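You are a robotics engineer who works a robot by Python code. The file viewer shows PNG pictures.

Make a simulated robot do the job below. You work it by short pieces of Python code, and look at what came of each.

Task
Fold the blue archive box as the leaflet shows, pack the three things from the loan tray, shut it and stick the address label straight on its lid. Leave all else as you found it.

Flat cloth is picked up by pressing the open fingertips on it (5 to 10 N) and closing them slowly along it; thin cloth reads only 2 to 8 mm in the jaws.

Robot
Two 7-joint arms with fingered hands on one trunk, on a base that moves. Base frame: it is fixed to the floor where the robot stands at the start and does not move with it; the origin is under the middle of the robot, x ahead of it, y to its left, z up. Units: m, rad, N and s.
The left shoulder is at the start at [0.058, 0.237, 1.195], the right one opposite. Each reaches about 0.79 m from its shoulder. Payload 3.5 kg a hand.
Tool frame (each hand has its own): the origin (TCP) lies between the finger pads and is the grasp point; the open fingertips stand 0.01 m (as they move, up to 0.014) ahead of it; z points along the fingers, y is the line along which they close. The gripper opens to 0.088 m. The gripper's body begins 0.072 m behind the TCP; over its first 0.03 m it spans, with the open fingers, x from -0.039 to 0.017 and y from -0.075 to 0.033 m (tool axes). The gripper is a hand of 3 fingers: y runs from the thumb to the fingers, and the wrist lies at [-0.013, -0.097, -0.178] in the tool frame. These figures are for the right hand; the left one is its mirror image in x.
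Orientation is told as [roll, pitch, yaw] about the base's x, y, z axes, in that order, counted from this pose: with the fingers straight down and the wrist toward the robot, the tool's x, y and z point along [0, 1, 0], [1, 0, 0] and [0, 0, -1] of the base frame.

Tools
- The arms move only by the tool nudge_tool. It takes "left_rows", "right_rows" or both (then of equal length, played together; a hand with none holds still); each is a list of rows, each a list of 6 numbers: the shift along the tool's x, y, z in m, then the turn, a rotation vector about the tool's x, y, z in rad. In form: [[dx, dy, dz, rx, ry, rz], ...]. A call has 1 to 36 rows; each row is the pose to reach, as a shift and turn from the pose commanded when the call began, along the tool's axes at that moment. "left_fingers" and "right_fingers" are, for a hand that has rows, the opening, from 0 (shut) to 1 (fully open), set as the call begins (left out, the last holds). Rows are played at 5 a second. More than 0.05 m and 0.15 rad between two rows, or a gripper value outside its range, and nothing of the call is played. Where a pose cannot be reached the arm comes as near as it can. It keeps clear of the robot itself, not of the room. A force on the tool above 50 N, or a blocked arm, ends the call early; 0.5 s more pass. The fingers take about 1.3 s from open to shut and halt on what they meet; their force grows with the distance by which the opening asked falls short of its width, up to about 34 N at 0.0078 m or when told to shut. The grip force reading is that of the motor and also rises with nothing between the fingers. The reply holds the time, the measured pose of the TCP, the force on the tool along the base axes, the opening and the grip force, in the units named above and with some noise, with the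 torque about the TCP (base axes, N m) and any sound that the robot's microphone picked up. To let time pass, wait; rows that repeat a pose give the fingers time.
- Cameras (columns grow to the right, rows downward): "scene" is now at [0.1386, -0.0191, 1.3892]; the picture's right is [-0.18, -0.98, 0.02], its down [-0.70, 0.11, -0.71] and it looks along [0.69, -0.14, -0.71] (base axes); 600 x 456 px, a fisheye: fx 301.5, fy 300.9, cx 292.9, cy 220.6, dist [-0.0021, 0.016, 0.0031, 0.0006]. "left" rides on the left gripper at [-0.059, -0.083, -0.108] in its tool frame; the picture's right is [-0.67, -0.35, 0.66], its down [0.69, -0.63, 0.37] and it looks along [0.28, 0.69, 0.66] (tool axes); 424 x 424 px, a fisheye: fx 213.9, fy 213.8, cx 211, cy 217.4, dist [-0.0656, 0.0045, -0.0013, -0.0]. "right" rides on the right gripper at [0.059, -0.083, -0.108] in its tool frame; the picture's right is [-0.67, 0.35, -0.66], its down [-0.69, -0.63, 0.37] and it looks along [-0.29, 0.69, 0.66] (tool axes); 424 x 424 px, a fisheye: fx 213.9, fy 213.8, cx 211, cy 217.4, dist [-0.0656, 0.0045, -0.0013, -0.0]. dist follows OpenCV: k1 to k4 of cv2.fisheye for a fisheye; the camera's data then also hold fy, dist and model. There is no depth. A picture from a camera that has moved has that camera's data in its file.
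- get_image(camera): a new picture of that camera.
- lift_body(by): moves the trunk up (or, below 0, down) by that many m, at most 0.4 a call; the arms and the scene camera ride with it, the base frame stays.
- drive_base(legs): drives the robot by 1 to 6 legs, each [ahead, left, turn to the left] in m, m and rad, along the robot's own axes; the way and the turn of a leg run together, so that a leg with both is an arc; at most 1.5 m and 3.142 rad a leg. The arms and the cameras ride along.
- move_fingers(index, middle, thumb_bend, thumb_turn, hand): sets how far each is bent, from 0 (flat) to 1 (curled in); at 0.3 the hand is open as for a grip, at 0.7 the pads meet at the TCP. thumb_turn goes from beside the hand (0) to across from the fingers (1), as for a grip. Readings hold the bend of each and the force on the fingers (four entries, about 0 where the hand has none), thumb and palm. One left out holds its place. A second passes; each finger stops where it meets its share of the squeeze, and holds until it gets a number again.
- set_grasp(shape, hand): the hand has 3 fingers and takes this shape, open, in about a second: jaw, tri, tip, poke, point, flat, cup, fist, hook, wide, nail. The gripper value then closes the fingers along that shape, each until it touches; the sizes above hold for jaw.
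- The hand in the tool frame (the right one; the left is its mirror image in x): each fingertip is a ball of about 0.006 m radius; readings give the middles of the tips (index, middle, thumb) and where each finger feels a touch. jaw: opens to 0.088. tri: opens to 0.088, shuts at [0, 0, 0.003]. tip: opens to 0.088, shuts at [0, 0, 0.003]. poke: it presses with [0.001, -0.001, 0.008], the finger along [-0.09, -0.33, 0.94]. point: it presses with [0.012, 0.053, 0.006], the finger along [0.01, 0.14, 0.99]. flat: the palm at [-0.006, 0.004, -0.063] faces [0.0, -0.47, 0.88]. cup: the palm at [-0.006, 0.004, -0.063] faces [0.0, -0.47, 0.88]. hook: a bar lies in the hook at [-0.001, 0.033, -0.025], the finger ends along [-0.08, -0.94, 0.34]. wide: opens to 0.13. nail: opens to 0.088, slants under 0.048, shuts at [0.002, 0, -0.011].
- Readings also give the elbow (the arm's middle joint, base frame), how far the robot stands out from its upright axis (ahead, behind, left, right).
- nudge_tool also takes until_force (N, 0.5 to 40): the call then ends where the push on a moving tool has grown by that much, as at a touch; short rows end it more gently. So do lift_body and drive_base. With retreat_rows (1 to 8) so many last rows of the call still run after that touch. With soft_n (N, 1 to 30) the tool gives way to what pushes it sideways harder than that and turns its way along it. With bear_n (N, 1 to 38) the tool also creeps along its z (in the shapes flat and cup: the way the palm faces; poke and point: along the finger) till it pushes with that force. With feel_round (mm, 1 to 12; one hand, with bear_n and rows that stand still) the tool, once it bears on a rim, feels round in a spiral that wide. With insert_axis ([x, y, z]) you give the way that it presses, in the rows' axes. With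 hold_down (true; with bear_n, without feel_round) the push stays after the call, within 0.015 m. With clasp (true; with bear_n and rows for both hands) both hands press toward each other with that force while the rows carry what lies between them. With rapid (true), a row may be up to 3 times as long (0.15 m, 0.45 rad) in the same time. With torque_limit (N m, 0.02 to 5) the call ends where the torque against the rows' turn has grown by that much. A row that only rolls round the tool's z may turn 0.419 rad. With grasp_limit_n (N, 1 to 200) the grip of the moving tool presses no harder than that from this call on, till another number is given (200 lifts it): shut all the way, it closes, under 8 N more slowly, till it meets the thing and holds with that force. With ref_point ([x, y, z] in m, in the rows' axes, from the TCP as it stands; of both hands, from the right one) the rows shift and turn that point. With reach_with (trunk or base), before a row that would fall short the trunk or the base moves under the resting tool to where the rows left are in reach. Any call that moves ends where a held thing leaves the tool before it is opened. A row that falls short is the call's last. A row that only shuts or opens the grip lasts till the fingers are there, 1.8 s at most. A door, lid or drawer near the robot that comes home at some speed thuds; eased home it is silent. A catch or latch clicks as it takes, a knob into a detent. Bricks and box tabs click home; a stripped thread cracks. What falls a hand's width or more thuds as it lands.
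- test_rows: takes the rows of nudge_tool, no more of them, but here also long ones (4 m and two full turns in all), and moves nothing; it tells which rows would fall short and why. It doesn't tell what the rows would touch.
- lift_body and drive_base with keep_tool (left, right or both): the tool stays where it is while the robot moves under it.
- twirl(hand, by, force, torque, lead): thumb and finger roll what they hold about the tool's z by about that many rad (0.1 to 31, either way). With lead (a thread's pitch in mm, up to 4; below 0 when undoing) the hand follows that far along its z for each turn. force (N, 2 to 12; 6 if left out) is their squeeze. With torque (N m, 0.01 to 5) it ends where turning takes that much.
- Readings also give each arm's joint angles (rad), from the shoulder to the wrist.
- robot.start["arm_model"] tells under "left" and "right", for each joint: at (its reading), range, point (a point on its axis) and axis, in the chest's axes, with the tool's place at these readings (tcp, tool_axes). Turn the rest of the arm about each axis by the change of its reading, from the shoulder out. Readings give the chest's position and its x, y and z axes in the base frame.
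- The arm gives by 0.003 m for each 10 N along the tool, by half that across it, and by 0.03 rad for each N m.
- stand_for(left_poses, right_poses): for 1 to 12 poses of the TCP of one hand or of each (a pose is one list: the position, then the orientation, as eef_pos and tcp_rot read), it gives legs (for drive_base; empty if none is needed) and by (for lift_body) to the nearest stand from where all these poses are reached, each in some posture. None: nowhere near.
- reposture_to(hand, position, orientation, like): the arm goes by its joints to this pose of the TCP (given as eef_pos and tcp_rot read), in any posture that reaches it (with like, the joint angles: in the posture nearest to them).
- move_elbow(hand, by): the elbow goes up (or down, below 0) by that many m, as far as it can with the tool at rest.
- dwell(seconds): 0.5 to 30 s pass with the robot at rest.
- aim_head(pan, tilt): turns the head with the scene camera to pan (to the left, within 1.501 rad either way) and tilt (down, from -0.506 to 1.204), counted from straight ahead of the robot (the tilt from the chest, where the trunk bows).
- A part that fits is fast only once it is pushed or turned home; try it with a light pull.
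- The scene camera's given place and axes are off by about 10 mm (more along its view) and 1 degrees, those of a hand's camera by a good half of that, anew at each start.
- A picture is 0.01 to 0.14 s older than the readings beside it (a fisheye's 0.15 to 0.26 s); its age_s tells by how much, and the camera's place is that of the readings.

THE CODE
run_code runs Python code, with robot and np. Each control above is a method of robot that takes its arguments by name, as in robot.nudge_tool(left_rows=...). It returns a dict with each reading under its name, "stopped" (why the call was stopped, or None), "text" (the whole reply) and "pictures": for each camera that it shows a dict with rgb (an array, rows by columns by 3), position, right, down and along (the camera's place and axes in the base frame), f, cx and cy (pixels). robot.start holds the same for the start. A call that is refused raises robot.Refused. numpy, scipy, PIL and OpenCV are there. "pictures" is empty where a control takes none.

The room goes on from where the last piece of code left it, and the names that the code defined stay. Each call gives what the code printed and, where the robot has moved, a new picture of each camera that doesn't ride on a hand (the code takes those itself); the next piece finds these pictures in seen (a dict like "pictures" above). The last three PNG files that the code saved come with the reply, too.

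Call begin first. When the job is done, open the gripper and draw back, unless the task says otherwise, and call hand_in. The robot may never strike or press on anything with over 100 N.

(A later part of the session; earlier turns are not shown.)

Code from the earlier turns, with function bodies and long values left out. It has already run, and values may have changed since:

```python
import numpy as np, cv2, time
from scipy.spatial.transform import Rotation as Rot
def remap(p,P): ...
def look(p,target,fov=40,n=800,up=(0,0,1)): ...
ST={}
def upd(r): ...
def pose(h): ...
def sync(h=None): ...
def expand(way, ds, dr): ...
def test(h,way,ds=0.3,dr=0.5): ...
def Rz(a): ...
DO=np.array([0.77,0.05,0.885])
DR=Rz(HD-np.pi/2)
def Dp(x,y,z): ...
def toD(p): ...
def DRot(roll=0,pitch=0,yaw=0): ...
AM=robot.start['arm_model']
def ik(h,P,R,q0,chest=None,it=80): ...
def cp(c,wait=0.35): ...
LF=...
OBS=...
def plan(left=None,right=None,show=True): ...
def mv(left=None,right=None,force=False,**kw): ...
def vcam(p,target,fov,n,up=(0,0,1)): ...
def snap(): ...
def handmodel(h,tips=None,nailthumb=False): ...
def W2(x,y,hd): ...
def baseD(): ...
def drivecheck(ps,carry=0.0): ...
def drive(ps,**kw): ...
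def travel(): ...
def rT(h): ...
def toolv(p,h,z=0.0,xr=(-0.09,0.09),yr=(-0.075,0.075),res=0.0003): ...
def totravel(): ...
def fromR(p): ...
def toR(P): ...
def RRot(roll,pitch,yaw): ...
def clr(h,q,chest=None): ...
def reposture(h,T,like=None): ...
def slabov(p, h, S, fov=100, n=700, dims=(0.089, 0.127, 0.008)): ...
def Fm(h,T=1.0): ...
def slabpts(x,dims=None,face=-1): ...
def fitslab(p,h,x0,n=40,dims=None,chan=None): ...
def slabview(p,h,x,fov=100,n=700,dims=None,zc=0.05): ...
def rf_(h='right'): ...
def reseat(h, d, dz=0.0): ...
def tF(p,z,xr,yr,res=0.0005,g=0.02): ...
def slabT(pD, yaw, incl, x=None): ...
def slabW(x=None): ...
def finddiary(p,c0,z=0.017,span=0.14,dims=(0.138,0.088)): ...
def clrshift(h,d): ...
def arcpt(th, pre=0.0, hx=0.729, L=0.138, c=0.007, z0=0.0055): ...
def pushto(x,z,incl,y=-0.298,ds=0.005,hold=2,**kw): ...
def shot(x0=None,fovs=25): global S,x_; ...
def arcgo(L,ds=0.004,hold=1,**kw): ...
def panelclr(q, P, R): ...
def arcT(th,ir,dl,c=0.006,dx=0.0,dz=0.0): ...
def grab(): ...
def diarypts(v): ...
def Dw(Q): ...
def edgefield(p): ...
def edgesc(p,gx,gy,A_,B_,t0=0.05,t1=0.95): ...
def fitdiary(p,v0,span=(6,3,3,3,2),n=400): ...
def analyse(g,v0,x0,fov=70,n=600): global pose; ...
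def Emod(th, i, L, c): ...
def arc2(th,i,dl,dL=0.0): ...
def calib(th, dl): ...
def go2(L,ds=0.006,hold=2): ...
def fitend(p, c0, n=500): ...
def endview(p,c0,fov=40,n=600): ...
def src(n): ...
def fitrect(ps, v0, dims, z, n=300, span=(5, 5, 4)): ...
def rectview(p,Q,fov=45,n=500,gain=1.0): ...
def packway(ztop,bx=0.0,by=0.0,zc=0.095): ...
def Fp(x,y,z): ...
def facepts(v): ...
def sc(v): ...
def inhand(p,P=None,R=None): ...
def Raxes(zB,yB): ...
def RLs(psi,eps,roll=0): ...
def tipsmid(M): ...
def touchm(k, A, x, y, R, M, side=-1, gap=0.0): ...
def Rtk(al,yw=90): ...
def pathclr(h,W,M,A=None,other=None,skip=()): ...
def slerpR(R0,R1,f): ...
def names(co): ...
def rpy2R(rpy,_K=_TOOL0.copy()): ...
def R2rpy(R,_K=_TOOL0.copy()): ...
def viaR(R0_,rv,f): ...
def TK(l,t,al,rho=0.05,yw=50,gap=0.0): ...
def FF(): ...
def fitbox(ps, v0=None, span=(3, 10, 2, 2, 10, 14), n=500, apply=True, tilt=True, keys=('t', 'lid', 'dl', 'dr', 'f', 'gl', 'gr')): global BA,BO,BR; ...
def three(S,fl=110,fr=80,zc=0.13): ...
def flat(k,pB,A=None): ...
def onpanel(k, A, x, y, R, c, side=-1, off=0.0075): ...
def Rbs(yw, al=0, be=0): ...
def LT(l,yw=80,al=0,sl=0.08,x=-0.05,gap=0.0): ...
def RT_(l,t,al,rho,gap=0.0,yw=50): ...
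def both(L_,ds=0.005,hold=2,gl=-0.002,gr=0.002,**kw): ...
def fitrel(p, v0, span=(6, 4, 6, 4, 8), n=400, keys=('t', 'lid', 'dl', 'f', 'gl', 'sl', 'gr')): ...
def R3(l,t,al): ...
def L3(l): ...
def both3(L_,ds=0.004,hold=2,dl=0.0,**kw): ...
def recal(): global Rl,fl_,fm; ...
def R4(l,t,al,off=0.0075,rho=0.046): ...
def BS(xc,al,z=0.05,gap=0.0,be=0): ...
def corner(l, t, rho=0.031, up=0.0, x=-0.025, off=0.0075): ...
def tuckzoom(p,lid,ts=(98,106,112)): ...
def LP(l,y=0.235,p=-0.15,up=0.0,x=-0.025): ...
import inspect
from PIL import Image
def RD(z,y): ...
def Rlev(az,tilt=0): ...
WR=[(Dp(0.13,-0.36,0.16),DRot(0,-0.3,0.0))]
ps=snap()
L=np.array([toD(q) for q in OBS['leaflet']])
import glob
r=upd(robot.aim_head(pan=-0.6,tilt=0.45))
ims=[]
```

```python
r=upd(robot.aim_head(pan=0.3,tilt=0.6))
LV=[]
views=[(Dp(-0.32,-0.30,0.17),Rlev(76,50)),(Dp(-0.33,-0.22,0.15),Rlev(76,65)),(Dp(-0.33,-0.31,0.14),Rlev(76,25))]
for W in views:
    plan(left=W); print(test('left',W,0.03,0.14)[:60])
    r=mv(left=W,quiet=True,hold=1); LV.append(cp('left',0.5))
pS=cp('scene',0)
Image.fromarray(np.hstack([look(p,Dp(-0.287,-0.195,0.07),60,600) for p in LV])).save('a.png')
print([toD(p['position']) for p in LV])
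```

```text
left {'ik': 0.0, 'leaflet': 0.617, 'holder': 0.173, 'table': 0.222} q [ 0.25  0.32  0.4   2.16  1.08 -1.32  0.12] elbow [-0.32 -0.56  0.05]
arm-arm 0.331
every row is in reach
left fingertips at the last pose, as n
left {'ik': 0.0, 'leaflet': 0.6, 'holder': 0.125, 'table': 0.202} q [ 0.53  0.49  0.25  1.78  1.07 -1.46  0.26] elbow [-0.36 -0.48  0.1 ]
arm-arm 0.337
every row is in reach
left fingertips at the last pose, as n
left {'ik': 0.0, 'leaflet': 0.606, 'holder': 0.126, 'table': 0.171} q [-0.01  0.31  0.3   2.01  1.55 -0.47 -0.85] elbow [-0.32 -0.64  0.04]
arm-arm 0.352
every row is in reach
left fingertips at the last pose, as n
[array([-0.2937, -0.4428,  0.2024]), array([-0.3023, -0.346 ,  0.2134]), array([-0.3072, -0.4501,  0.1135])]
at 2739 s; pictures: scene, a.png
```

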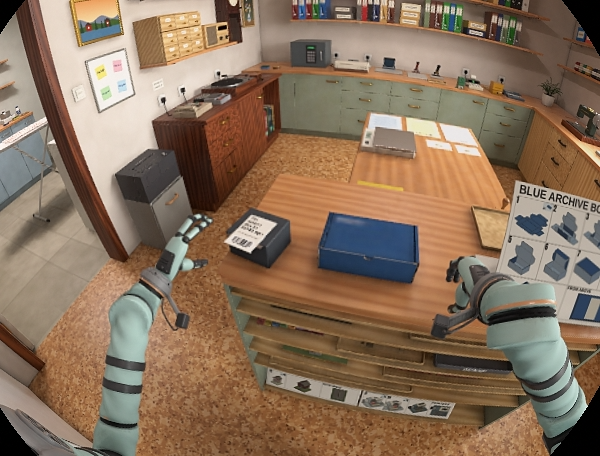

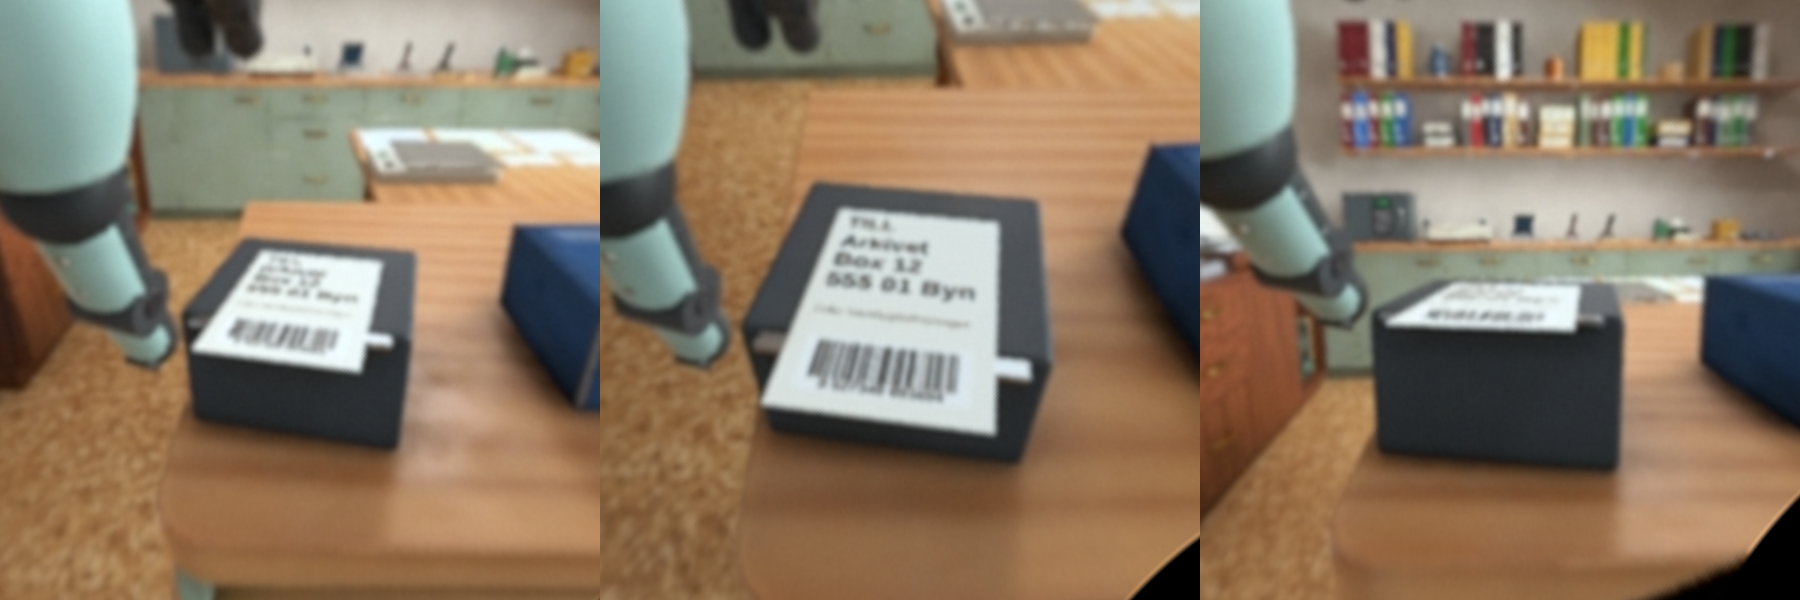

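```python
code='''
from scipy.optimize import minimize
def labpts(v):
    # x,y,z (mm, D; centre), yaw of the long axis, pitch (rear end down +), roll, L, W
    R=Rz(np.radians(v[3]))@Rot.from_euler('y',np.radians(v[4])).as_matrix()@Rot.from_euler('x',np.radians(v[5])).as_matrix()
    Q=np.array([(-v[6]/2,-v[7]/2,0),(v[6]/2,-v[7]/2,0),(v[6]/2,v[7]/2,0),(-v[6]/2,v[7]/2,0)])@R.T+v[:3]
    return DO+(Q*0.001)@DR.T
def fitlab(ps,v0,free,span=3,n=200):
    E=[edgefield(p) for p in ps]; v0=np.array(v0,float); free=list(free)
    def full(u): v=v0.copy(); v[free]=u; return v
    def sc(u):
        Q=labpts(full(u)); return -sum(edgesc(p,gx,gy,Q[a],Q[(a+1)%4]) for p,(gx,gy) in zip(ps,E) for a in range(4))
    rs=np.random.RandomState(1); u0=v0[free]; cand=sorted([u0]+[u0+rs.uniform(-1,1,len(free))*span for i in range(n)],key=sc); best=None
    for c in cand[:3]:
        for rep in range(2):
            s=minimize(sc,c,method='Nelder-Mead',options=dict(initial_simplex=np.vstack([c,c+1.0*np.eye(len(free))]),maxfev=400,xatol=0.05,fatol=1e-4)); c=s.x
        if best is None or s.fun<best.fun: best=s
    return full(best.x),-best.fun/len(ps)
def labview(p,v,fov=45,n=500,gain=1.0,up=(0,0,1),ov=True):
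    Q=labpts(v); tg=Q.mean(0); im=np.clip(look(p,tg,fov,n,up)*gain,0,255).astype(np.uint8); pr=vcam(p,tg,fov,n,up)
    if ov: cv2.polylines(im,[np.round(pr(Q)*4).astype(np.int32)],True,(255,0,0),1,cv2.LINE_AA,2)
    return im
'''
open('h38.py','w').write(code); exec(code)
v0=[-287,-192,72,76,0,0,116,77]
vL,s=fitlab(LV,v0,[0,1,2,3,6,7],4); print(vL.round(1),s)
vL2,s=fitlab(LV,vL,[0,1,2,3,4,5,6,7],1); print(vL2.round(1),s)
vS,s=fitlab([pS],vL,[0,1,3],5); print(vS.round(1),s)
Image.fromarray(np.hstack([labview(p,vL,40,450) for p in LV]+[labview(pS,vS,16,450)])).save('a.png')
```

```text
[-286.4 -190.3   67.7   75.9    0.     0.   122.2   80.3] 1.5138999949745349
[-286.4 -191.5   68.3   75.8   -1.     0.6  119.2   79.8] 1.5334818639331143
[-287.8 -186.8   67.7   75.8    0.     0.   122.2   80.3] 2.0213860086577453
at 2739 s; pictures: a.png
```

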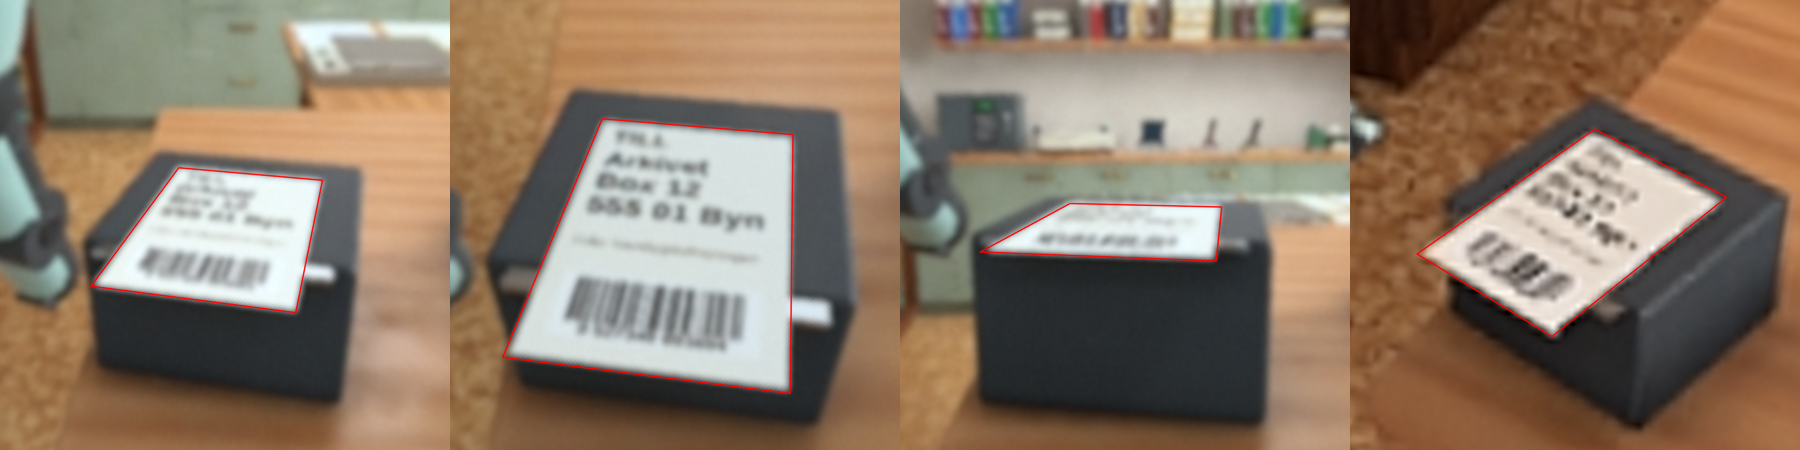

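```python
def labtop(p,v,dz=0,ex=(90,70),res=0.2):
    R=Rz(np.radians(v[3])); a=np.arange(ex[0],-ex[0],-res); b=np.arange(ex[1],-ex[1],-res); Bq,Aq=np.meshgrid(b,a)
    Pn=(np.dstack([Aq,Bq,np.full_like(Aq,dz)])@R.T+v[:3])*0.001; return remap(p,DO+Pn@DR.T)
im=np.hstack([labtop(LV[1],vL2),labtop(LV[0],vL2)]).copy()
for a in range(-80,81,10): cv2.line(im,(0,int((90-a)*5)),(25,int((90-a)*5)),(255,0,0),1); cv2.putText(im,str(a),(28,int((90-a)*5)+4),0,0.4,(255,0,0))
Image.fromarray(im).save('a.png')
for tips in ([[-0.005,0.006,0.003],[0.009,0.006,0.003],[0,-0.007,0.003]],[[-0.005,0.02,0.003],[0.009,0.02,0.003],[0,-0.02,0.003]]):
    S,r_,N=handmodel('left',tips)
    for n in ('thenar','th','thtip','ix'): print(n,[(np.round(s[1:]*1000).astype(int).tolist(),int(q*1000)) for s,q in zip(S[N==n],r_[N==n])])
```

```text
thenar [([-28, -73], 15), ([-27, -63], 14), ([-26, -52], 14), ([-25, -42], 9)]
th [([-25, -42], 8), ([-22, -33], 7), ([-20, -24], 7), ([-17, -15], 7), ([-17, -15], 7), ([-14, -9], 6), ([-10, -3], 6)]
thtip [([-7, 3], 6)]
ix [([24, -69], 8), ([24, -59], 7), ([25, -49], 7), ([25, -39], 7), ([25, -29], 7), ([25, -29], 7), ([22, -22], 6), ([19, -15], 6), ([16, -8], 6), ([16, -8], 6), ([11, -3], 6)]
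thenar [([-31, -73], 15), ([-32, -63], 14), ([-34, -53], 14), ([-36, -43], 9)]
th [([-36, -43], 8), ([-34, -33], 7), ([-32, -24], 7), ([-31, -15], 7), ([-31, -15], 7), ([-27, -9], 6), ([-24, -3], 6)]
thtip [([-20, 3], 6)]
ix [([24, -69], 8), ([27, -59], 7), ([30, -50], 7), ([33, -40], 7), ([36, -31], 7), ([36, -31], 7), ([34, -23], 6), ([32, -16], 6), ([29, -9], 6), ([29, -9], 6), ([25, -3], 6)]
at 2739 s; pictures: a.png
```

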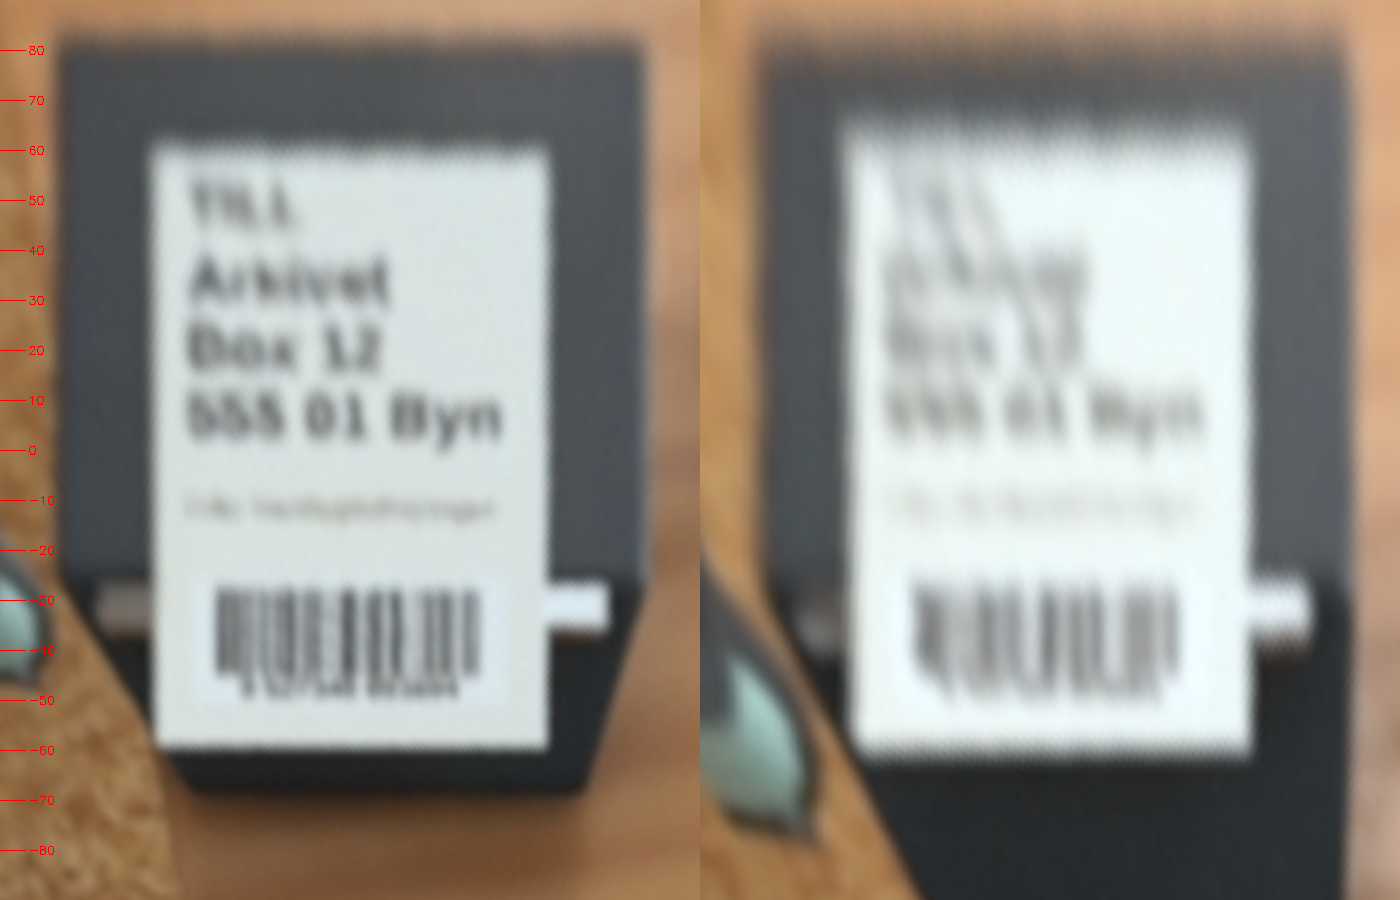

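```python
uL=np.array([np.cos(np.radians(75.9)),np.sin(np.radians(75.9)),0]); cL=np.array([-0.2864,-0.191,0.0685])
def GL(s,dz=0,tilt=0): return (Dp(*(cL+uL*s+[0,0,dz])),Rlev(75.9,tilt))   # s: TCP along the label from its centre
WR=[(Dp(0.02,-0.31,0.16),Rlev(135,45)),(Dp(-0.13,-0.27,0.125),Rlev(165,28))]
WL=[GL(-0.12,0.03,10),GL(-0.09,0,0)]
plan(left=WL,right=WR); print(test('right',WR,0.03,0.14)[:300]); print(test('left',WL+[GL(-0.052)],0.03,0.14)[:300])
```

```text
left {'ik': 0.0, 'leaflet': 0.565, 'holder': 0.105, 'table': 0.07} q [ 0.26 -0.09  0.63  1.38  2.61 -1.2  -1.9 ] elbow [-0.21 -0.57  0.03]
right {'ik': 0.0, 'leaflet': 0.173, 'holder': 0.16, 'table': 0.088} q [ 1.18  0.42 -1.31  1.13  0.34  0.66  0.54] elbow [ 0.29 -0.35  0.21]
arm-arm 0.224
every row is in reach
right fingertips at the last pose, as now bent (base frame): [[0.701, -0.249, 1.032], [0.701, -0.235, 1.032], [0.726, -0.244, 0.985]]
every row is in reach
left fingertips at the last pose, as now bent (base frame): [[0.549, -0.259, 1.0], [0.534, -0.259, 0.999], [0.544, -0.26, 0.908]]
at 2739 s; pictures: scene
```

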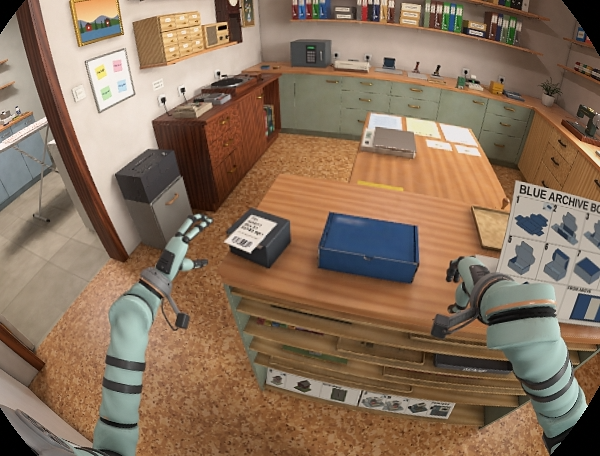

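```python
Wc=WL+[GL(-0.052),GL(-0.06,0.03,0),GL(-0.08,0.08,5),(Dp(-0.15,-0.25,0.16),Rlev(80,10)),(Dp(0.012,-0.19,0.14),Rlev(88,15)),(Dp(0.012,-0.19,0.098),Rlev(88,15))]
q=np.array(ST['left_joint angles'])
D_=expand({'left':Wc},0.03,0.15)['left']
for i,(P_,R_) in enumerate(D_):
    q,e=ik('left',P_,R_,q)
    if i%3==0 or i==len(D_)-1: print(i,toD(P_).round(3),q.round(2),round(e,4),{k:round(float(v),3) for k,v in clr('left',q).items()})
print(test('left',Wc,0.05,0.15)[:400])
```

```text
0 [-0.323 -0.309  0.119] [ 0.01  0.13  0.36  1.89  2.03 -0.59 -1.41] 0.0001 {'leaflet': 0.601, 'holder': 0.149, 'table': 0.145}
3 [-0.308 -0.278  0.068] [ 0.25 -0.08  0.61  1.38  2.63 -1.18 -1.92] 0.0002 {'leaflet': 0.565, 'holder': 0.105, 'table': 0.07}
6 [-0.3   -0.245  0.084] [ 0.34 -0.06  0.61  1.32  2.59 -1.13 -1.95] 0.0 {'leaflet': 0.55, 'holder': 0.075, 'table': 0.042}
9 [-0.306 -0.269  0.149] [ 0.21 -0.01  0.46  1.71  2.31 -0.77 -1.72] 0.0001 {'leaflet': 0.568, 'holder': 0.126, 'table': 0.109}
12 [-0.228 -0.259  0.154] [ 0.2  -0.16  0.32  1.8   2.08 -0.58 -1.78] 0.0 {'leaflet': 0.489, 'holder': 0.116, 'table': 0.112}
15 [-0.15 -0.25  0.16] [ 0.21 -0.33  0.2   1.81  1.88 -0.44 -1.89] 0.0 {'leaflet': 0.411, 'holder': 0.116, 'table': 0.116}
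18 [-0.069 -0.22   0.15 ] [ 0.3  -0.36  0.02  1.61  2.72 -0.22 -2.96] 0.0009 {'leaflet': 0.317, 'holder': 0.137, 'table': 0.094}
21 [ 0.012 -0.19   0.14 ] [ 0.46 -0.36  0.03  1.43  2.68 -0.17 -2.96] 0.0577 {'leaflet': 0.274, 'holder': 0.152, 'table': 0.083}
23 [ 0.012 -0.19   0.098] [ 0.46 -0.36  0.1   1.26  2.79 -0.4  -2.96] 0.0595 {'leaflet': 0.268, 'holder': 0.142, 'table': 0.039}
every row is in reach
left fingertips at the last pose, as now bent (base frame): [[0.832, -0.114, 1.028], [0.817, -0.118, 1.027], [0.833, -0.139, 0.939]]
at 2739 s; pictures: scene
```

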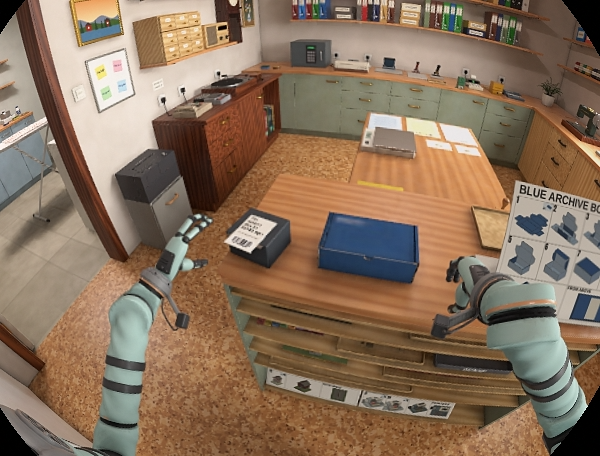

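```python
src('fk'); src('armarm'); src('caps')
print(toD(np.array(ST['chest position'])), baseD())
```

```text
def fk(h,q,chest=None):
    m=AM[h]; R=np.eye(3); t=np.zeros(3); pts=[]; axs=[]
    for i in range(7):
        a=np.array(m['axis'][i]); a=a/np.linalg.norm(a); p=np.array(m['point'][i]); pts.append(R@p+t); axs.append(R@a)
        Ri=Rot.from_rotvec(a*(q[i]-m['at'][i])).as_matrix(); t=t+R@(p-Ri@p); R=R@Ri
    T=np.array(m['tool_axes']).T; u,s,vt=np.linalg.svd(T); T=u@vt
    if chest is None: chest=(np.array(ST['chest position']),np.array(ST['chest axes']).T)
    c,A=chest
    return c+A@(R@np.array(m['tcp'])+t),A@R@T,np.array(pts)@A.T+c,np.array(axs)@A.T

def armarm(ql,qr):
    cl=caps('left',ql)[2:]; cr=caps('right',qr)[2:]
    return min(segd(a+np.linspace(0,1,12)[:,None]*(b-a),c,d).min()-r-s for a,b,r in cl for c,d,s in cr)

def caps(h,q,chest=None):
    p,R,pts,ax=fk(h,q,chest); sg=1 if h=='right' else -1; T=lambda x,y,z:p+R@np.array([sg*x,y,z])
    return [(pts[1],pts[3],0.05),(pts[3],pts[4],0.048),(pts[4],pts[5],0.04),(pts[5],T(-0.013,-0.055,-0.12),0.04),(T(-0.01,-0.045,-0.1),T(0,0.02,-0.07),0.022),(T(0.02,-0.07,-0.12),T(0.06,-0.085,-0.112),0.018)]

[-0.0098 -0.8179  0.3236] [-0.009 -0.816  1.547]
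at 2739 s; pictures: none, as the robot has not moved
```

```python
c0=np.array(ST['chest position']); A0=np.array(ST['chest axes']).T
def chestat(x,y,dz,dh=0):
    d=toD(c0); return (Dp(x,y,d[2]+dz),Rz(dh)@A0)
PL=(Dp(0.012,-0.19,0.098),Rlev(88,15)); PL2=(Dp(0.012,-0.19,0.14),Rlev(88,15))
for x,y,dz,dh in [(0.0,-0.76,0,0),(0.0,-0.76,0.1,0),(0.08,-0.76,0,0),(0.08,-0.76,0.1,0),(0.15,-0.74,0.05,0),(0.15,-0.74,0.12,0),(0.12,-0.76,0.08,0.25),(0.2,-0.74,0.08,0.3),(0.1,-0.72,-0.08,0)]:
    ch=chestat(x,y,dz,dh); out=[]
    ql,e=ik('left',*PL,[0.3,0,0.3,1.5,2.3,-0.9,-1.9],ch,200); ql2,e2=ik('left',*PL2,ql,ch,200)
    print((x,y,dz,dh),'L',ql.round(2),round(e,3),ql2[4:].round(2))
    for yaw,pit in ((0.6,-0.15),(1.2,-0.2)):
        qr,e=ik('right',Dp(0.015,-0.09,0.075),DRot(0,pit,yaw),[0.9,0.3,-0.6,1.5,0.6,-1.9,1.0],ch,200)
        print('     R',yaw,qr.round(2),round(e,3),{k:round(float(v),3) for k,v in clr('right',qr,ch).items()})
```

```text
(0.0, -0.76, 0, 0) L [ 0.21 -0.36 -0.09  1.55  2.73 -0.28 -2.96] 0.057 [ 2.61 -0.08 -2.96]
     R 0.6 [ 1.17  0.23 -0.57  0.91  1.07 -1.11  0.28] 0.0 {'leaflet': 0.133, 'holder': 0.209, 'table': 0.129}
     R 1.2 [ 1.44  0.14 -0.56  0.19  1.93 -1.22 -0.9 ] 0.008 {'leaflet': 0.102, 'holder': 0.208, 'table': 0.131}
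(0.0, -0.76, 0.1, 0) L [ 0.23 -0.36  0.04  1.25  2.82 -0.58 -2.96] 0.063 [ 2.82 -0.49 -2.96]
     R 0.6 [ 1.15  0.14 -0.71  0.59  1.12 -0.75  0.02] 0.0 {'leaflet': 0.148, 'holder': 0.209, 'table': 0.129}
     R 1.2 [ 1.32  0.06 -0.59  0.07  1.98 -1.07 -1.16] 0.037 {'leaflet': 0.113, 'holder': 0.203, 'table': 0.13}
(0.08, -0.76, 0, 0) L [ 0.17 -0.36  0.    1.62  2.75 -0.3  -2.96] 0.016 [ 2.65 -0.13 -2.96]
     R 0.6 [ 1.33  0.03 -0.6   0.61  0.99 -0.97  0.27] 0.0 {'leaflet': 0.133, 'holder': 0.209, 'table': 0.129}
     R 1.2 [ 1.39  0.06 -0.58  0.37  1.74 -1.1  -0.7 ] 0.027 {'leaflet': 0.093, 'holder': 0.208, 'table': 0.127}
(0.08, -0.76, 0.1, 0) L [ 0.22 -0.36  0.17  1.26  2.82 -0.68 -2.87] 0.023 [ 2.82 -0.49 -2.96]
     R 0.6 [ 1.35 -0.09 -0.95  0.19  1.37 -0.55 -0.07] 0.012 {'leaflet': 0.152, 'holder': 0.212, 'table': 0.133}
     R 1.2 [ 1.35 -0.07 -0.65  0.07  1.94 -0.94 -1.09] 0.056 {'leaflet': 0.11, 'holder': 0.208, 'table': 0.128}
(0.15, -0.74, 0.05, 0) L [ 0.09 -0.36  0.16  1.58  2.6  -0.51 -2.67] 0.0 [ 2.51 -0.33 -2.65]
     R 0.6 [ 1.46 -0.19 -0.9   0.19  1.18 -0.64  0.19] 0.01 {'leaflet': 0.142, 'holder': 0.213, 'table': 0.132}
     R 1.2 [ 1.35 -0.05 -0.8   0.37  1.79 -0.89 -0.71] 0.046 {'leaflet': 0.087, 'holder': 0.213, 'table': 0.124}
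(0.15, -0.74, 0.12, 0) L [ 0.17 -0.36  0.31  1.28  2.75 -0.81 -2.71] 0.0 [ 2.68 -0.63 -2.7 ]
     R 0.6 [ 1.38 -0.23 -1.59  0.1   1.81 -0.44  0.08] 0.036 {'leaflet': 0.143, 'holder': 0.224, 'table': 0.125}
     R 1.2 [ 1.24 -0.03 -1.01  0.43  1.93 -0.72 -0.81] 0.069 {'leaflet': 0.094, 'holder': 0.224, 'table': 0.133}
(0.12, -0.76, 0.08, 0.25) L [ 0.34 -0.36  0.03  1.12  2.82 -0.65 -2.85] 0.015 [ 2.82 -0.42 -2.96]
     R 0.6 [ 1.05  0.25 -0.65  0.87  0.81 -0.93  0.52] 0.0 {'leaflet': 0.114, 'holder': 0.209, 'table': 0.129}
     R 1.2 [ 1.29  0.16 -0.51  0.19  1.78 -0.96 -0.93] 0.001 {'leaflet': 0.089, 'holder': 0.208, 'table': 0.13}
(0.2, -0.74, 0.08, 0.3) L [ 0.31 -0.36  0.17  1.2   2.55 -0.72 -2.54] 0.0 [ 2.44 -0.54 -2.48]
     R 0.6 [ 1.13  0.13 -0.68  0.74  0.69 -0.91  0.67] 0.0 {'leaflet': 0.104, 'holder': 0.209, 'table': 0.129}
     R 1.2 [ 1.32  0.08 -0.58  0.19  1.73 -0.84 -0.82] 0.003 {'leaflet': 0.077, 'holder': 0.209, 'table': 0.13}
(0.1, -0.72, -0.08, 0) L [ 0.09 -0.24 -0.23  1.97  1.73  0.16 -2.13] 0.0 [ 1.98  0.47 -2.43]
     R 0.6 [ 1.28  0.05 -0.49  1.01  0.95 -1.38  0.58] 0.0 {'leaflet': 0.085, 'holder': 0.209, 'table': 0.12}
     R 1.2 [ 1.42  0.08 -0.45  0.62  1.59 -1.31 -0.37] 0.0 {'leaflet': 0.066, 'holder': 0.208, 'table': 0.13}
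at 2739 s; pictures: none, as the robot has not moved
```

```python
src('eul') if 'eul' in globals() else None
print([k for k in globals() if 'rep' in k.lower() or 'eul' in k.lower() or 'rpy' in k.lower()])
p,R=pose('left'); print(ST['left_tcp_rot'], p, ST['left_eef_pos'])
Rb0=np.array([[0,1,0],[1,0,0],[0,0,-1]]).T
print(Rot.from_matrix(R@Rb0.T).as_euler('xyz'))
W=(Dp(-0.33,-0.38,0.19),Rlev(76,0))
q,e=ik('left',*W,[0.1,0.1,0.3,1.9,-0.6,0.8,1.0],None,200); print(q.round(2),e)
plan(left=W)
```

```text
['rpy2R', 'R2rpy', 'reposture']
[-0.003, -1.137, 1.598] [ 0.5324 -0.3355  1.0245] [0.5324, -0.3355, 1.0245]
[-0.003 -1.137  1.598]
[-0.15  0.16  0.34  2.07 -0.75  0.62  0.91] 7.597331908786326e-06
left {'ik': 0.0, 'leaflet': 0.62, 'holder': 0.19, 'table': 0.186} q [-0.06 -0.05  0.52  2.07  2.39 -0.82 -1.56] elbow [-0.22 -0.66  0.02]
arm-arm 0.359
at 2739 s; pictures: none, as the robot has not moved
```

```python
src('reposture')
r=mv(left=W,quiet=True)
r=upd(robot.reposture_to(hand='left',position=W[0].tolist(),orientation=list(map(float,R2rpy(W[1]))),like=[float(x) for x in q])); sync()
print(r['stopped'],ST['left_joint angles'],toD(pose('left')[0]),(DR.T@pose('left')[1]).round(2))
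```

```text
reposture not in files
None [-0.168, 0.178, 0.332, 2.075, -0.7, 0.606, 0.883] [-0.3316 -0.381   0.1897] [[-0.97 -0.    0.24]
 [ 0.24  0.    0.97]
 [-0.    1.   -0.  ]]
at 2744 s; pictures: scene
```

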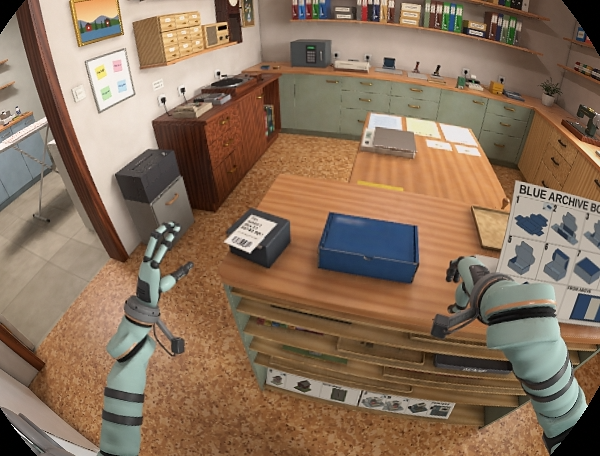

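```python
c0=np.array(ST['chest position']); A0=np.array(ST['chest axes']).T
keys=[GL(-0.09),GL(-0.052),GL(-0.08,0.08,5),(Dp(-0.15,-0.25,0.16),Rlev(80,10)),PL2,PL]
def bestq(h,W,q0,ch,n=14):
    rs=np.random.RandomState(0); rg=np.array(AM[h]['range']); best=None
    for i in range(n):
        q,e=ik(h,*W,np.array(q0)+(rs.randn(7)*0.3 if i else 0),ch,120)
        if e>0.002: continue
        m=min((q-rg[:,0]).min(),(rg[:,1]-q).min(),0.35)-0.02*np.abs(q-q0).sum()
        if best is None or m>best[0]: best=(m,q)
    return None if best is None else best[1]
for x,y,dz,dh in [(0.0,-0.78,0.05,0),(0.06,-0.76,0.05,0),(0.06,-0.76,0.1,0.1),(0.1,-0.75,0.06,0.15)]:
    ch=chestat(x,y,dz,dh); q=np.array(ST['left_joint angles']); print((x,y,dz,dh))
    for W_ in keys:
        q2=bestq('left',W_,q,ch)
        if q2 is None: print('   none'); continue
        q=q2; print('  ',q.round(2),{k:round(float(v),3) for k,v in clr('left',q,ch).items()})
    for yaw,pit in ((0.3,-0.3),(0.7,-0.3)):
        qr=bestq('right',(Dp(0.015,-0.09,0.075),DRot(0,pit,yaw)),np.array([0.9,0.3,-0.6,1.5,0.6,-1.9,1.0]),ch)
        print('   R',None if qr is None else (qr.round(2),{k:round(float(v),3) for k,v in clr('right',qr,ch).items()}))
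```

```text
(0.0, -0.78, 0.05, 0)
   [ 0.08  0.13  0.29  1.27 -0.69  1.21  0.27] {'leaflet': 0.565, 'holder': 0.105, 'table': 0.07}
   [ 0.2   0.14  0.29  1.14 -0.7   1.22  0.23] {'leaflet': 0.549, 'holder': 0.067, 'table': 0.034}
   [ 0.02  0.18  0.25  1.66 -0.67  0.74  0.62] {'leaflet': 0.568, 'holder': 0.126, 'table': 0.109}
   [ 0.04 -0.06 -0.06  1.8  -0.45  0.34  0.24] {'leaflet': 0.411, 'holder': 0.116, 'table': 0.116}
   [ 0.34 -0.35 -0.19  1.31  0.36  0.55 -1.  ] {'leaflet': 0.222, 'holder': 0.197, 'table': 0.076}
   [ 0.41 -0.19 -0.38  1.15  0.57  0.8  -1.12] {'leaflet': 0.215, 'holder': 0.194, 'table': 0.037}
   R (array([ 1.09,  0.17, -0.69,  0.87,  0.56, -0.83,  0.74]), {'leaflet': 0.168, 'holder': 0.206, 'table': 0.13})
   R (array([ 1.14,  0.17, -0.53,  0.66,  1.23, -0.75, -0.26]), {'leaflet': 0.129, 'holder': 0.213, 'table': 0.13})
(0.06, -0.76, 0.05, 0)
   [ 0.06  0.23  0.36  1.22 -0.7   1.3   0.33] {'leaflet': 0.565, 'holder': 0.105, 'table': 0.07}
   [ 0.17  0.23  0.36  1.1  -0.72  1.3   0.3 ] {'leaflet': 0.549, 'holder': 0.067, 'table': 0.034}
   [-0.01  0.25  0.36  1.62 -0.7   0.85  0.7 ] {'leaflet': 0.568, 'holder': 0.126, 'table': 0.109}
   [-0.03 -0.01  0.06  1.88 -0.73  0.4   0.6 ] {'leaflet': 0.411, 'holder': 0.116, 'table': 0.116}
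   [ 0.18 -0.36 -0.09  1.53 -0.03  0.38 -0.55] {'leaflet': 0.222, 'holder': 0.197, 'table': 0.076}
   [ 0.22 -0.19 -0.24  1.38  0.35  0.59 -0.86] {'leaflet': 0.215, 'holder': 0.194, 'table': 0.037}
   R (array([ 1.15,  0.09, -0.81,  0.84,  0.5 , -0.87,  0.95]), {'leaflet': 0.155, 'holder': 0.206, 'table': 0.13})
   R (array([ 1.15,  0.09, -0.61,  0.7 ,  1.06, -0.72, -0.04]), {'leaflet': 0.12, 'holder': 0.213, 'table': 0.13})
(0.06, -0.76, 0.1, 0.1)
   [ 0.27  0.22  0.31  0.8  -0.84  1.59  0.13] {'leaflet': 0.565, 'holder': 0.105, 'table': 0.07}
   [ 0.42  0.24  0.29  0.57 -0.85  1.66  0.03] {'leaflet': 0.549, 'holder': 0.067, 'table': 0.034}
   [ 0.12  0.2   0.3   1.36 -0.79  1.05  0.55] {'leaflet': 0.569, 'holder': 0.126, 'table': 0.109}
   [ 0.04 -0.03  0.01  1.63 -0.65  0.59  0.38] {'leaflet': 0.411, 'holder': 0.116, 'table': 0.116}
   [ 0.27 -0.35 -0.11  1.24 -0.13  0.6  -0.53] {'leaflet': 0.222, 'holder': 0.197, 'table': 0.076}
   [ 0.34 -0.23 -0.26  1.03  0.13  0.81 -0.73] {'leaflet': 0.215, 'holder': 0.194, 'table': 0.037}
   R (array([ 1.01,  0.16, -0.76,  0.89,  0.36, -0.82,  0.99]), {'leaflet': 0.157, 'holder': 0.206, 'table': 0.13})
   R (array([ 1.  ,  0.16, -0.55,  0.77,  0.97, -0.66, -0.06]), {'leaflet': 0.12, 'holder': 0.213, 'table': 0.13})
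(0.1, -0.75, 0.06, 0.15)
   [ 0.25  0.27  0.31  0.95 -0.81  1.46  0.31] {'leaflet': 0.565, 'holder': 0.105, 'table': 0.07}
   [ 0.38  0.27  0.31  0.79 -0.83  1.49  0.25] {'leaflet': 0.549, 'holder': 0.067, 'table': 0.034}
   [ 0.15  0.27  0.33  1.42 -0.83  0.99  0.73] {'leaflet': 0.568, 'holder': 0.126, 'table': 0.109}
   [ 0.06  0.02  0.04  1.75 -0.85  0.51  0.71] {'leaflet': 0.411, 'holder': 0.116, 'table': 0.116}
   [ 0.2  -0.36 -0.11  1.46 -0.32  0.39 -0.23] {'leaflet': 0.222, 'holder': 0.197, 'table': 0.076}
   [ 0.25 -0.22 -0.23  1.3   0.07  0.56 -0.57] {'leaflet': 0.215, 'holder': 0.194, 'table': 0.037}
   R (array([ 0.97,  0.12, -0.61,  1.03,  0.33, -1.04,  1.  ]), {'leaflet': 0.135, 'holder': 0.206, 'table': 0.13})
   R (array([ 1.  ,  0.22, -0.6 ,  0.98,  0.84, -0.8 ,  0.27]), {'leaflet': 0.101, 'holder': 0.213, 'table': 0.13})
at 2744 s; pictures: none, as the robot has not moved
```

```python
g=[W2(0.015,-0.765,1.56)]
print(drivecheck(g))
r=upd(robot.lift_body(by=0.05)); sync(); print(r['stopped'])
r=drive(g)
for h in ('left','right'): print(h,toD(pose(h)[0]))
WR=[(Dp(0.02,-0.30,0.18),Rlev(135,45)),(Dp(-0.13,-0.27,0.13),Rlev(165,30))]
WL=[GL(-0.13,0.05,0),GL(-0.10,0,0)]
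plan(left=WL,right=WR); print(test('right',WR,0.03,0.14)[:200]); print(test('left',WL+[GL(-0.052)],0.03,0.14)[:200])
```

```text
[{'leaflet': 0.163, 'holder': 0.146, 'box': 0.127, 'base': 0.163}]
None
base D [ 0.015 -0.765  1.563] None
left [-0.3114 -0.3311  0.2401]
right [ 0.1487 -0.3026  0.2108]
left {'ik': 0.0, 'leaflet': 0.569, 'holder': 0.114, 'table': 0.08} q [ 0.01  0.25  0.14  1.26 -0.49  1.22  0.17] elbow [-0.28 -0.59  0.09]
right {'ik': 0.0, 'leaflet': 0.166, 'holder': 0.162, 'table': 0.1} q [ 1.14  0.39 -1.49  1.21  0.69  0.65  0.2 ] elbow [ 0.3  -0.3   0.26]
arm-arm 0.23
every row is in reach
right fingertips at the last pose, as now bent (base frame): [[0.7, -0.252, 1.036], [0.7, -0.238, 1.036], [0.727, -0.247, 0.99]]
every row is in reach
left fingertips at the last pose, as now bent (base frame): [[0.549, -0.259, 1.0], [0.534, -0.259, 0.999], [0.544, -0.26, 0.908]]
at 2746 s; pictures: scene
```

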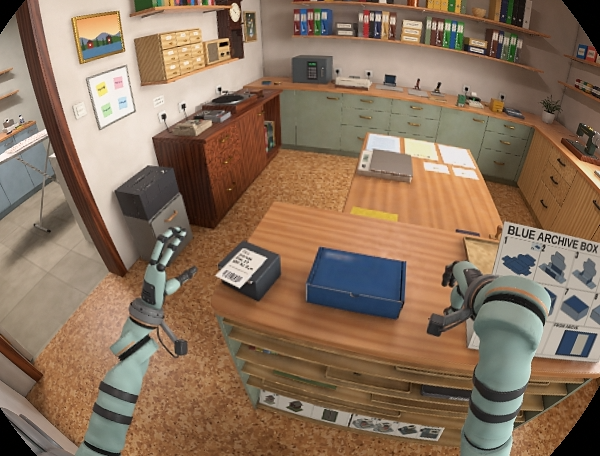

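```python
r=upd(robot.aim_head(pan=0.15,tilt=0.75))
REF=cp('scene',0.5)
WR=[(Dp(0.0,-0.30,0.16),Rlev(125,62)),(Dp(-0.14,-0.28,0.11),Rlev(155,55)),(Dp(-0.15,-0.28,0.055),Rlev(160,55))]
plan(left=WL,right=WR); print(test('right',WR,0.03,0.14)[:200])
r=mv(right=WR,rf=0.15,until_force=10,quiet=True); print(r['stopped'])
r=mv(left=WL,lf=0.35,until_force=10,quiet=True); print(r['stopped'])
ps=snap()
def lab3(ps,tg=(-0.298,-0.24,0.068),f=(14,50,30)):
    Image.fromarray(np.hstack([look(p,Dp(*tg),fv,650) for p,fv in zip(ps,f)])).save('a.png')
lab3(ps); print(toD(ps[2]['position']),toD(pose('left')[0]))
```

```text
left {'ik': 0.0, 'leaflet': 0.569, 'holder': 0.114, 'table': 0.08} q [ 0.02  0.25  0.14  1.25 -0.49  1.22  0.16] elbow [-0.28 -0.59  0.09]
right {'ik': 0.0, 'leaflet': 0.2, 'holder': 0.136, 'table': 0.142} q [ 0.85  0.26 -0.92  1.45  1.06 -0.51 -0.01] elbow [ 0.29 -0.35  0.19]
arm-arm 0.193
every row is in reach
right fingertips at the last pose, as now bent (base frame): [[0.676, -0.265, 0.953], [0.677, -0.251, 0.953], [0.719, -0.264, 0.922]]
None
None
[-0.0419 -0.3831  0.0943] [-0.3107 -0.2873  0.0702]
at 2771 s; pictures: scene, a.png
```

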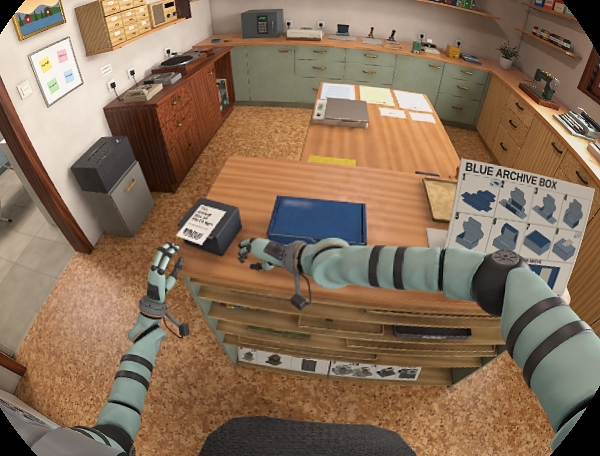

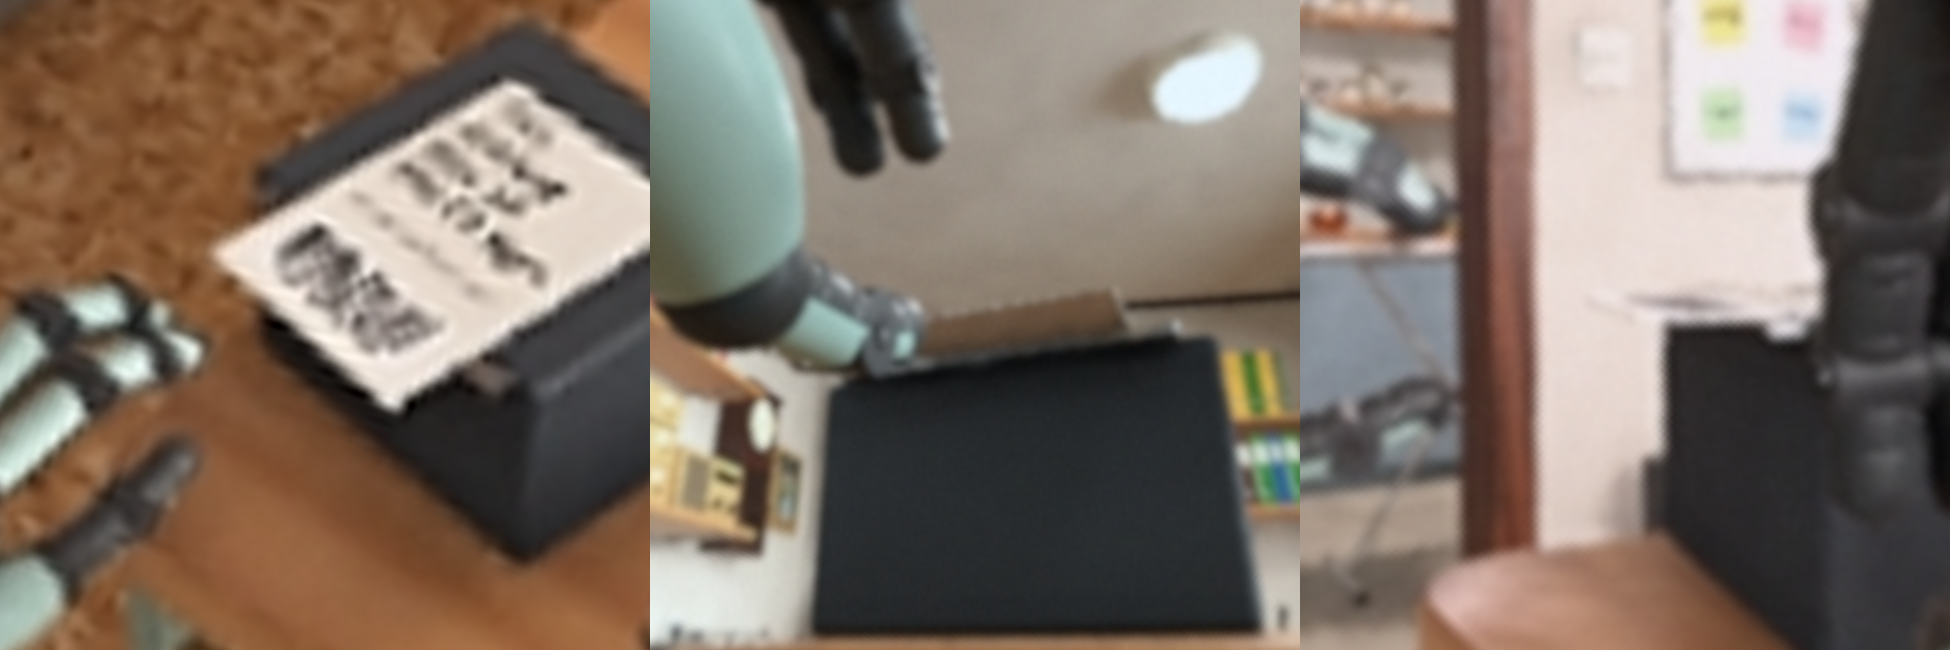

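```python
r=mv(left=GL(-0.053),until_force=3,quiet=True,hold=2); print(r['stopped'],toD(pose('left')[0]),(toD(pose('left')[0])-cL)@uL)
ps=snap(); lab3(ps,f=(14,50,22)); print(ST['left_fingertips'],ST['left_finger forces'])
```

```text
None [-0.2998 -0.2424  0.0676] -0.05311074972086185
[[-0.0047, 0.0218, 0.0028], [0.0093, 0.0218, 0.0026], [-0.0002, -0.0221, 0.0019]] [0.0, 0.1, 0.0, 0.1, 0.1, 0.0]
at 2774 s; pictures: scene, a.png
```

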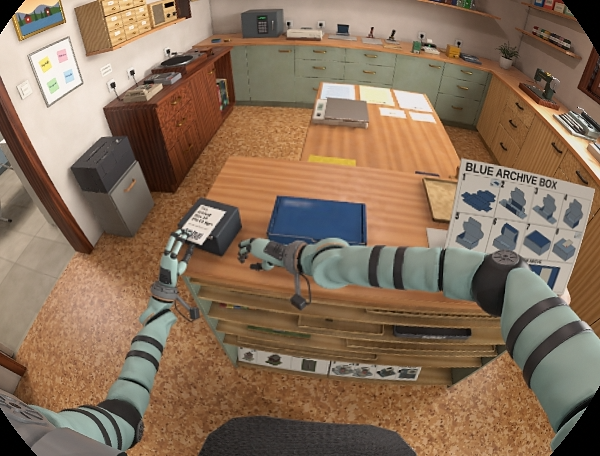

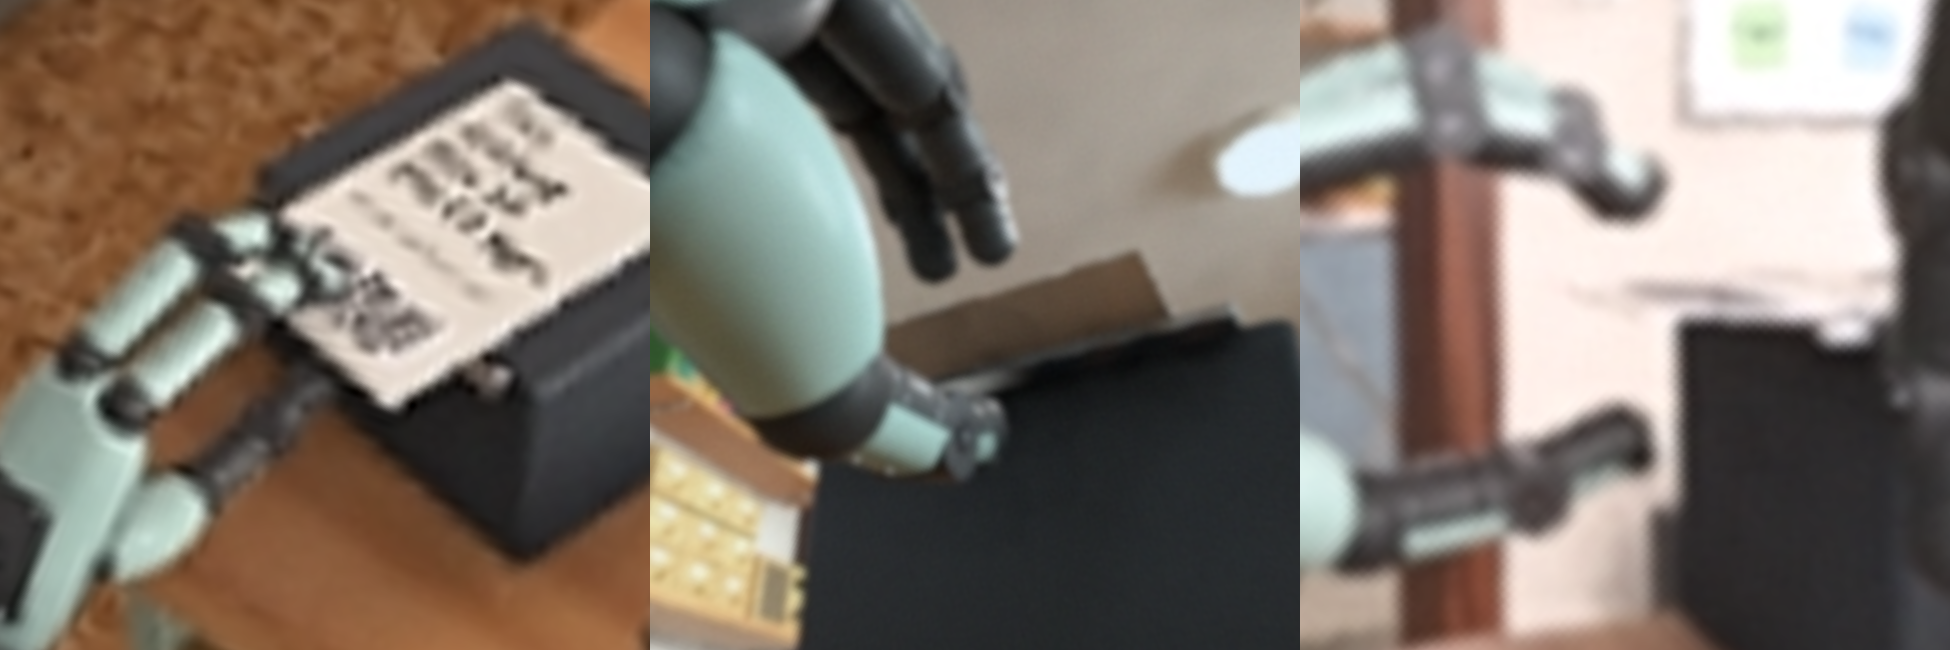

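```python
r=mv(left=GL(-0.053,0.002),lf=0.14,until_force=3,quiet=True,hold=3); print(r['stopped'],toD(pose('left')[0]),(toD(pose('left')[0])-cL)@uL)
ps=snap(); print(ST['left_fingertips'],ST['left_finger forces'])
def tipsW(h): p,R=pose(h); return p+np.array(ST[h+'_fingertips'])@R.T
def ovl(p,tg,fov,n,v,h='left'):
    im=look(p,tg,fov,n).copy(); pr=vcam(p,tg,fov,n)
    cv2.polylines(im,[np.round(pr(labpts(v))*4).astype(np.int32)],True,(255,0,0),1,cv2.LINE_AA,2)
    for t in tipsW(h):
        u=pr(t); rr=0.006/np.linalg.norm(t-p['position'])*n/2/np.tan(np.radians(fov/2)); cv2.circle(im,(int(u[0]),int(u[1])),int(rr),(255,255,0),1)
    return im
v=np.array([-286.4,-191,69.5,75.9,0,0,120,80])
Image.fromarray(np.hstack([ovl(p,Dp(-0.298,-0.24,0.068),f,650,v) for p,f in zip(ps,(14,50,22))])).save('a.png')
```

```text
None [-0.2986 -0.2437  0.0698] -0.054039251978464625
[[-0.0049, 0.0105, 0.0029], [0.0083, 0.0109, 0.0032], [-0.0004, -0.013, 0.002]] [0.1, 0.0, 0.0, 0.1, 0.0, 0.0]
at 2775 s; pictures: scene, a.png
```

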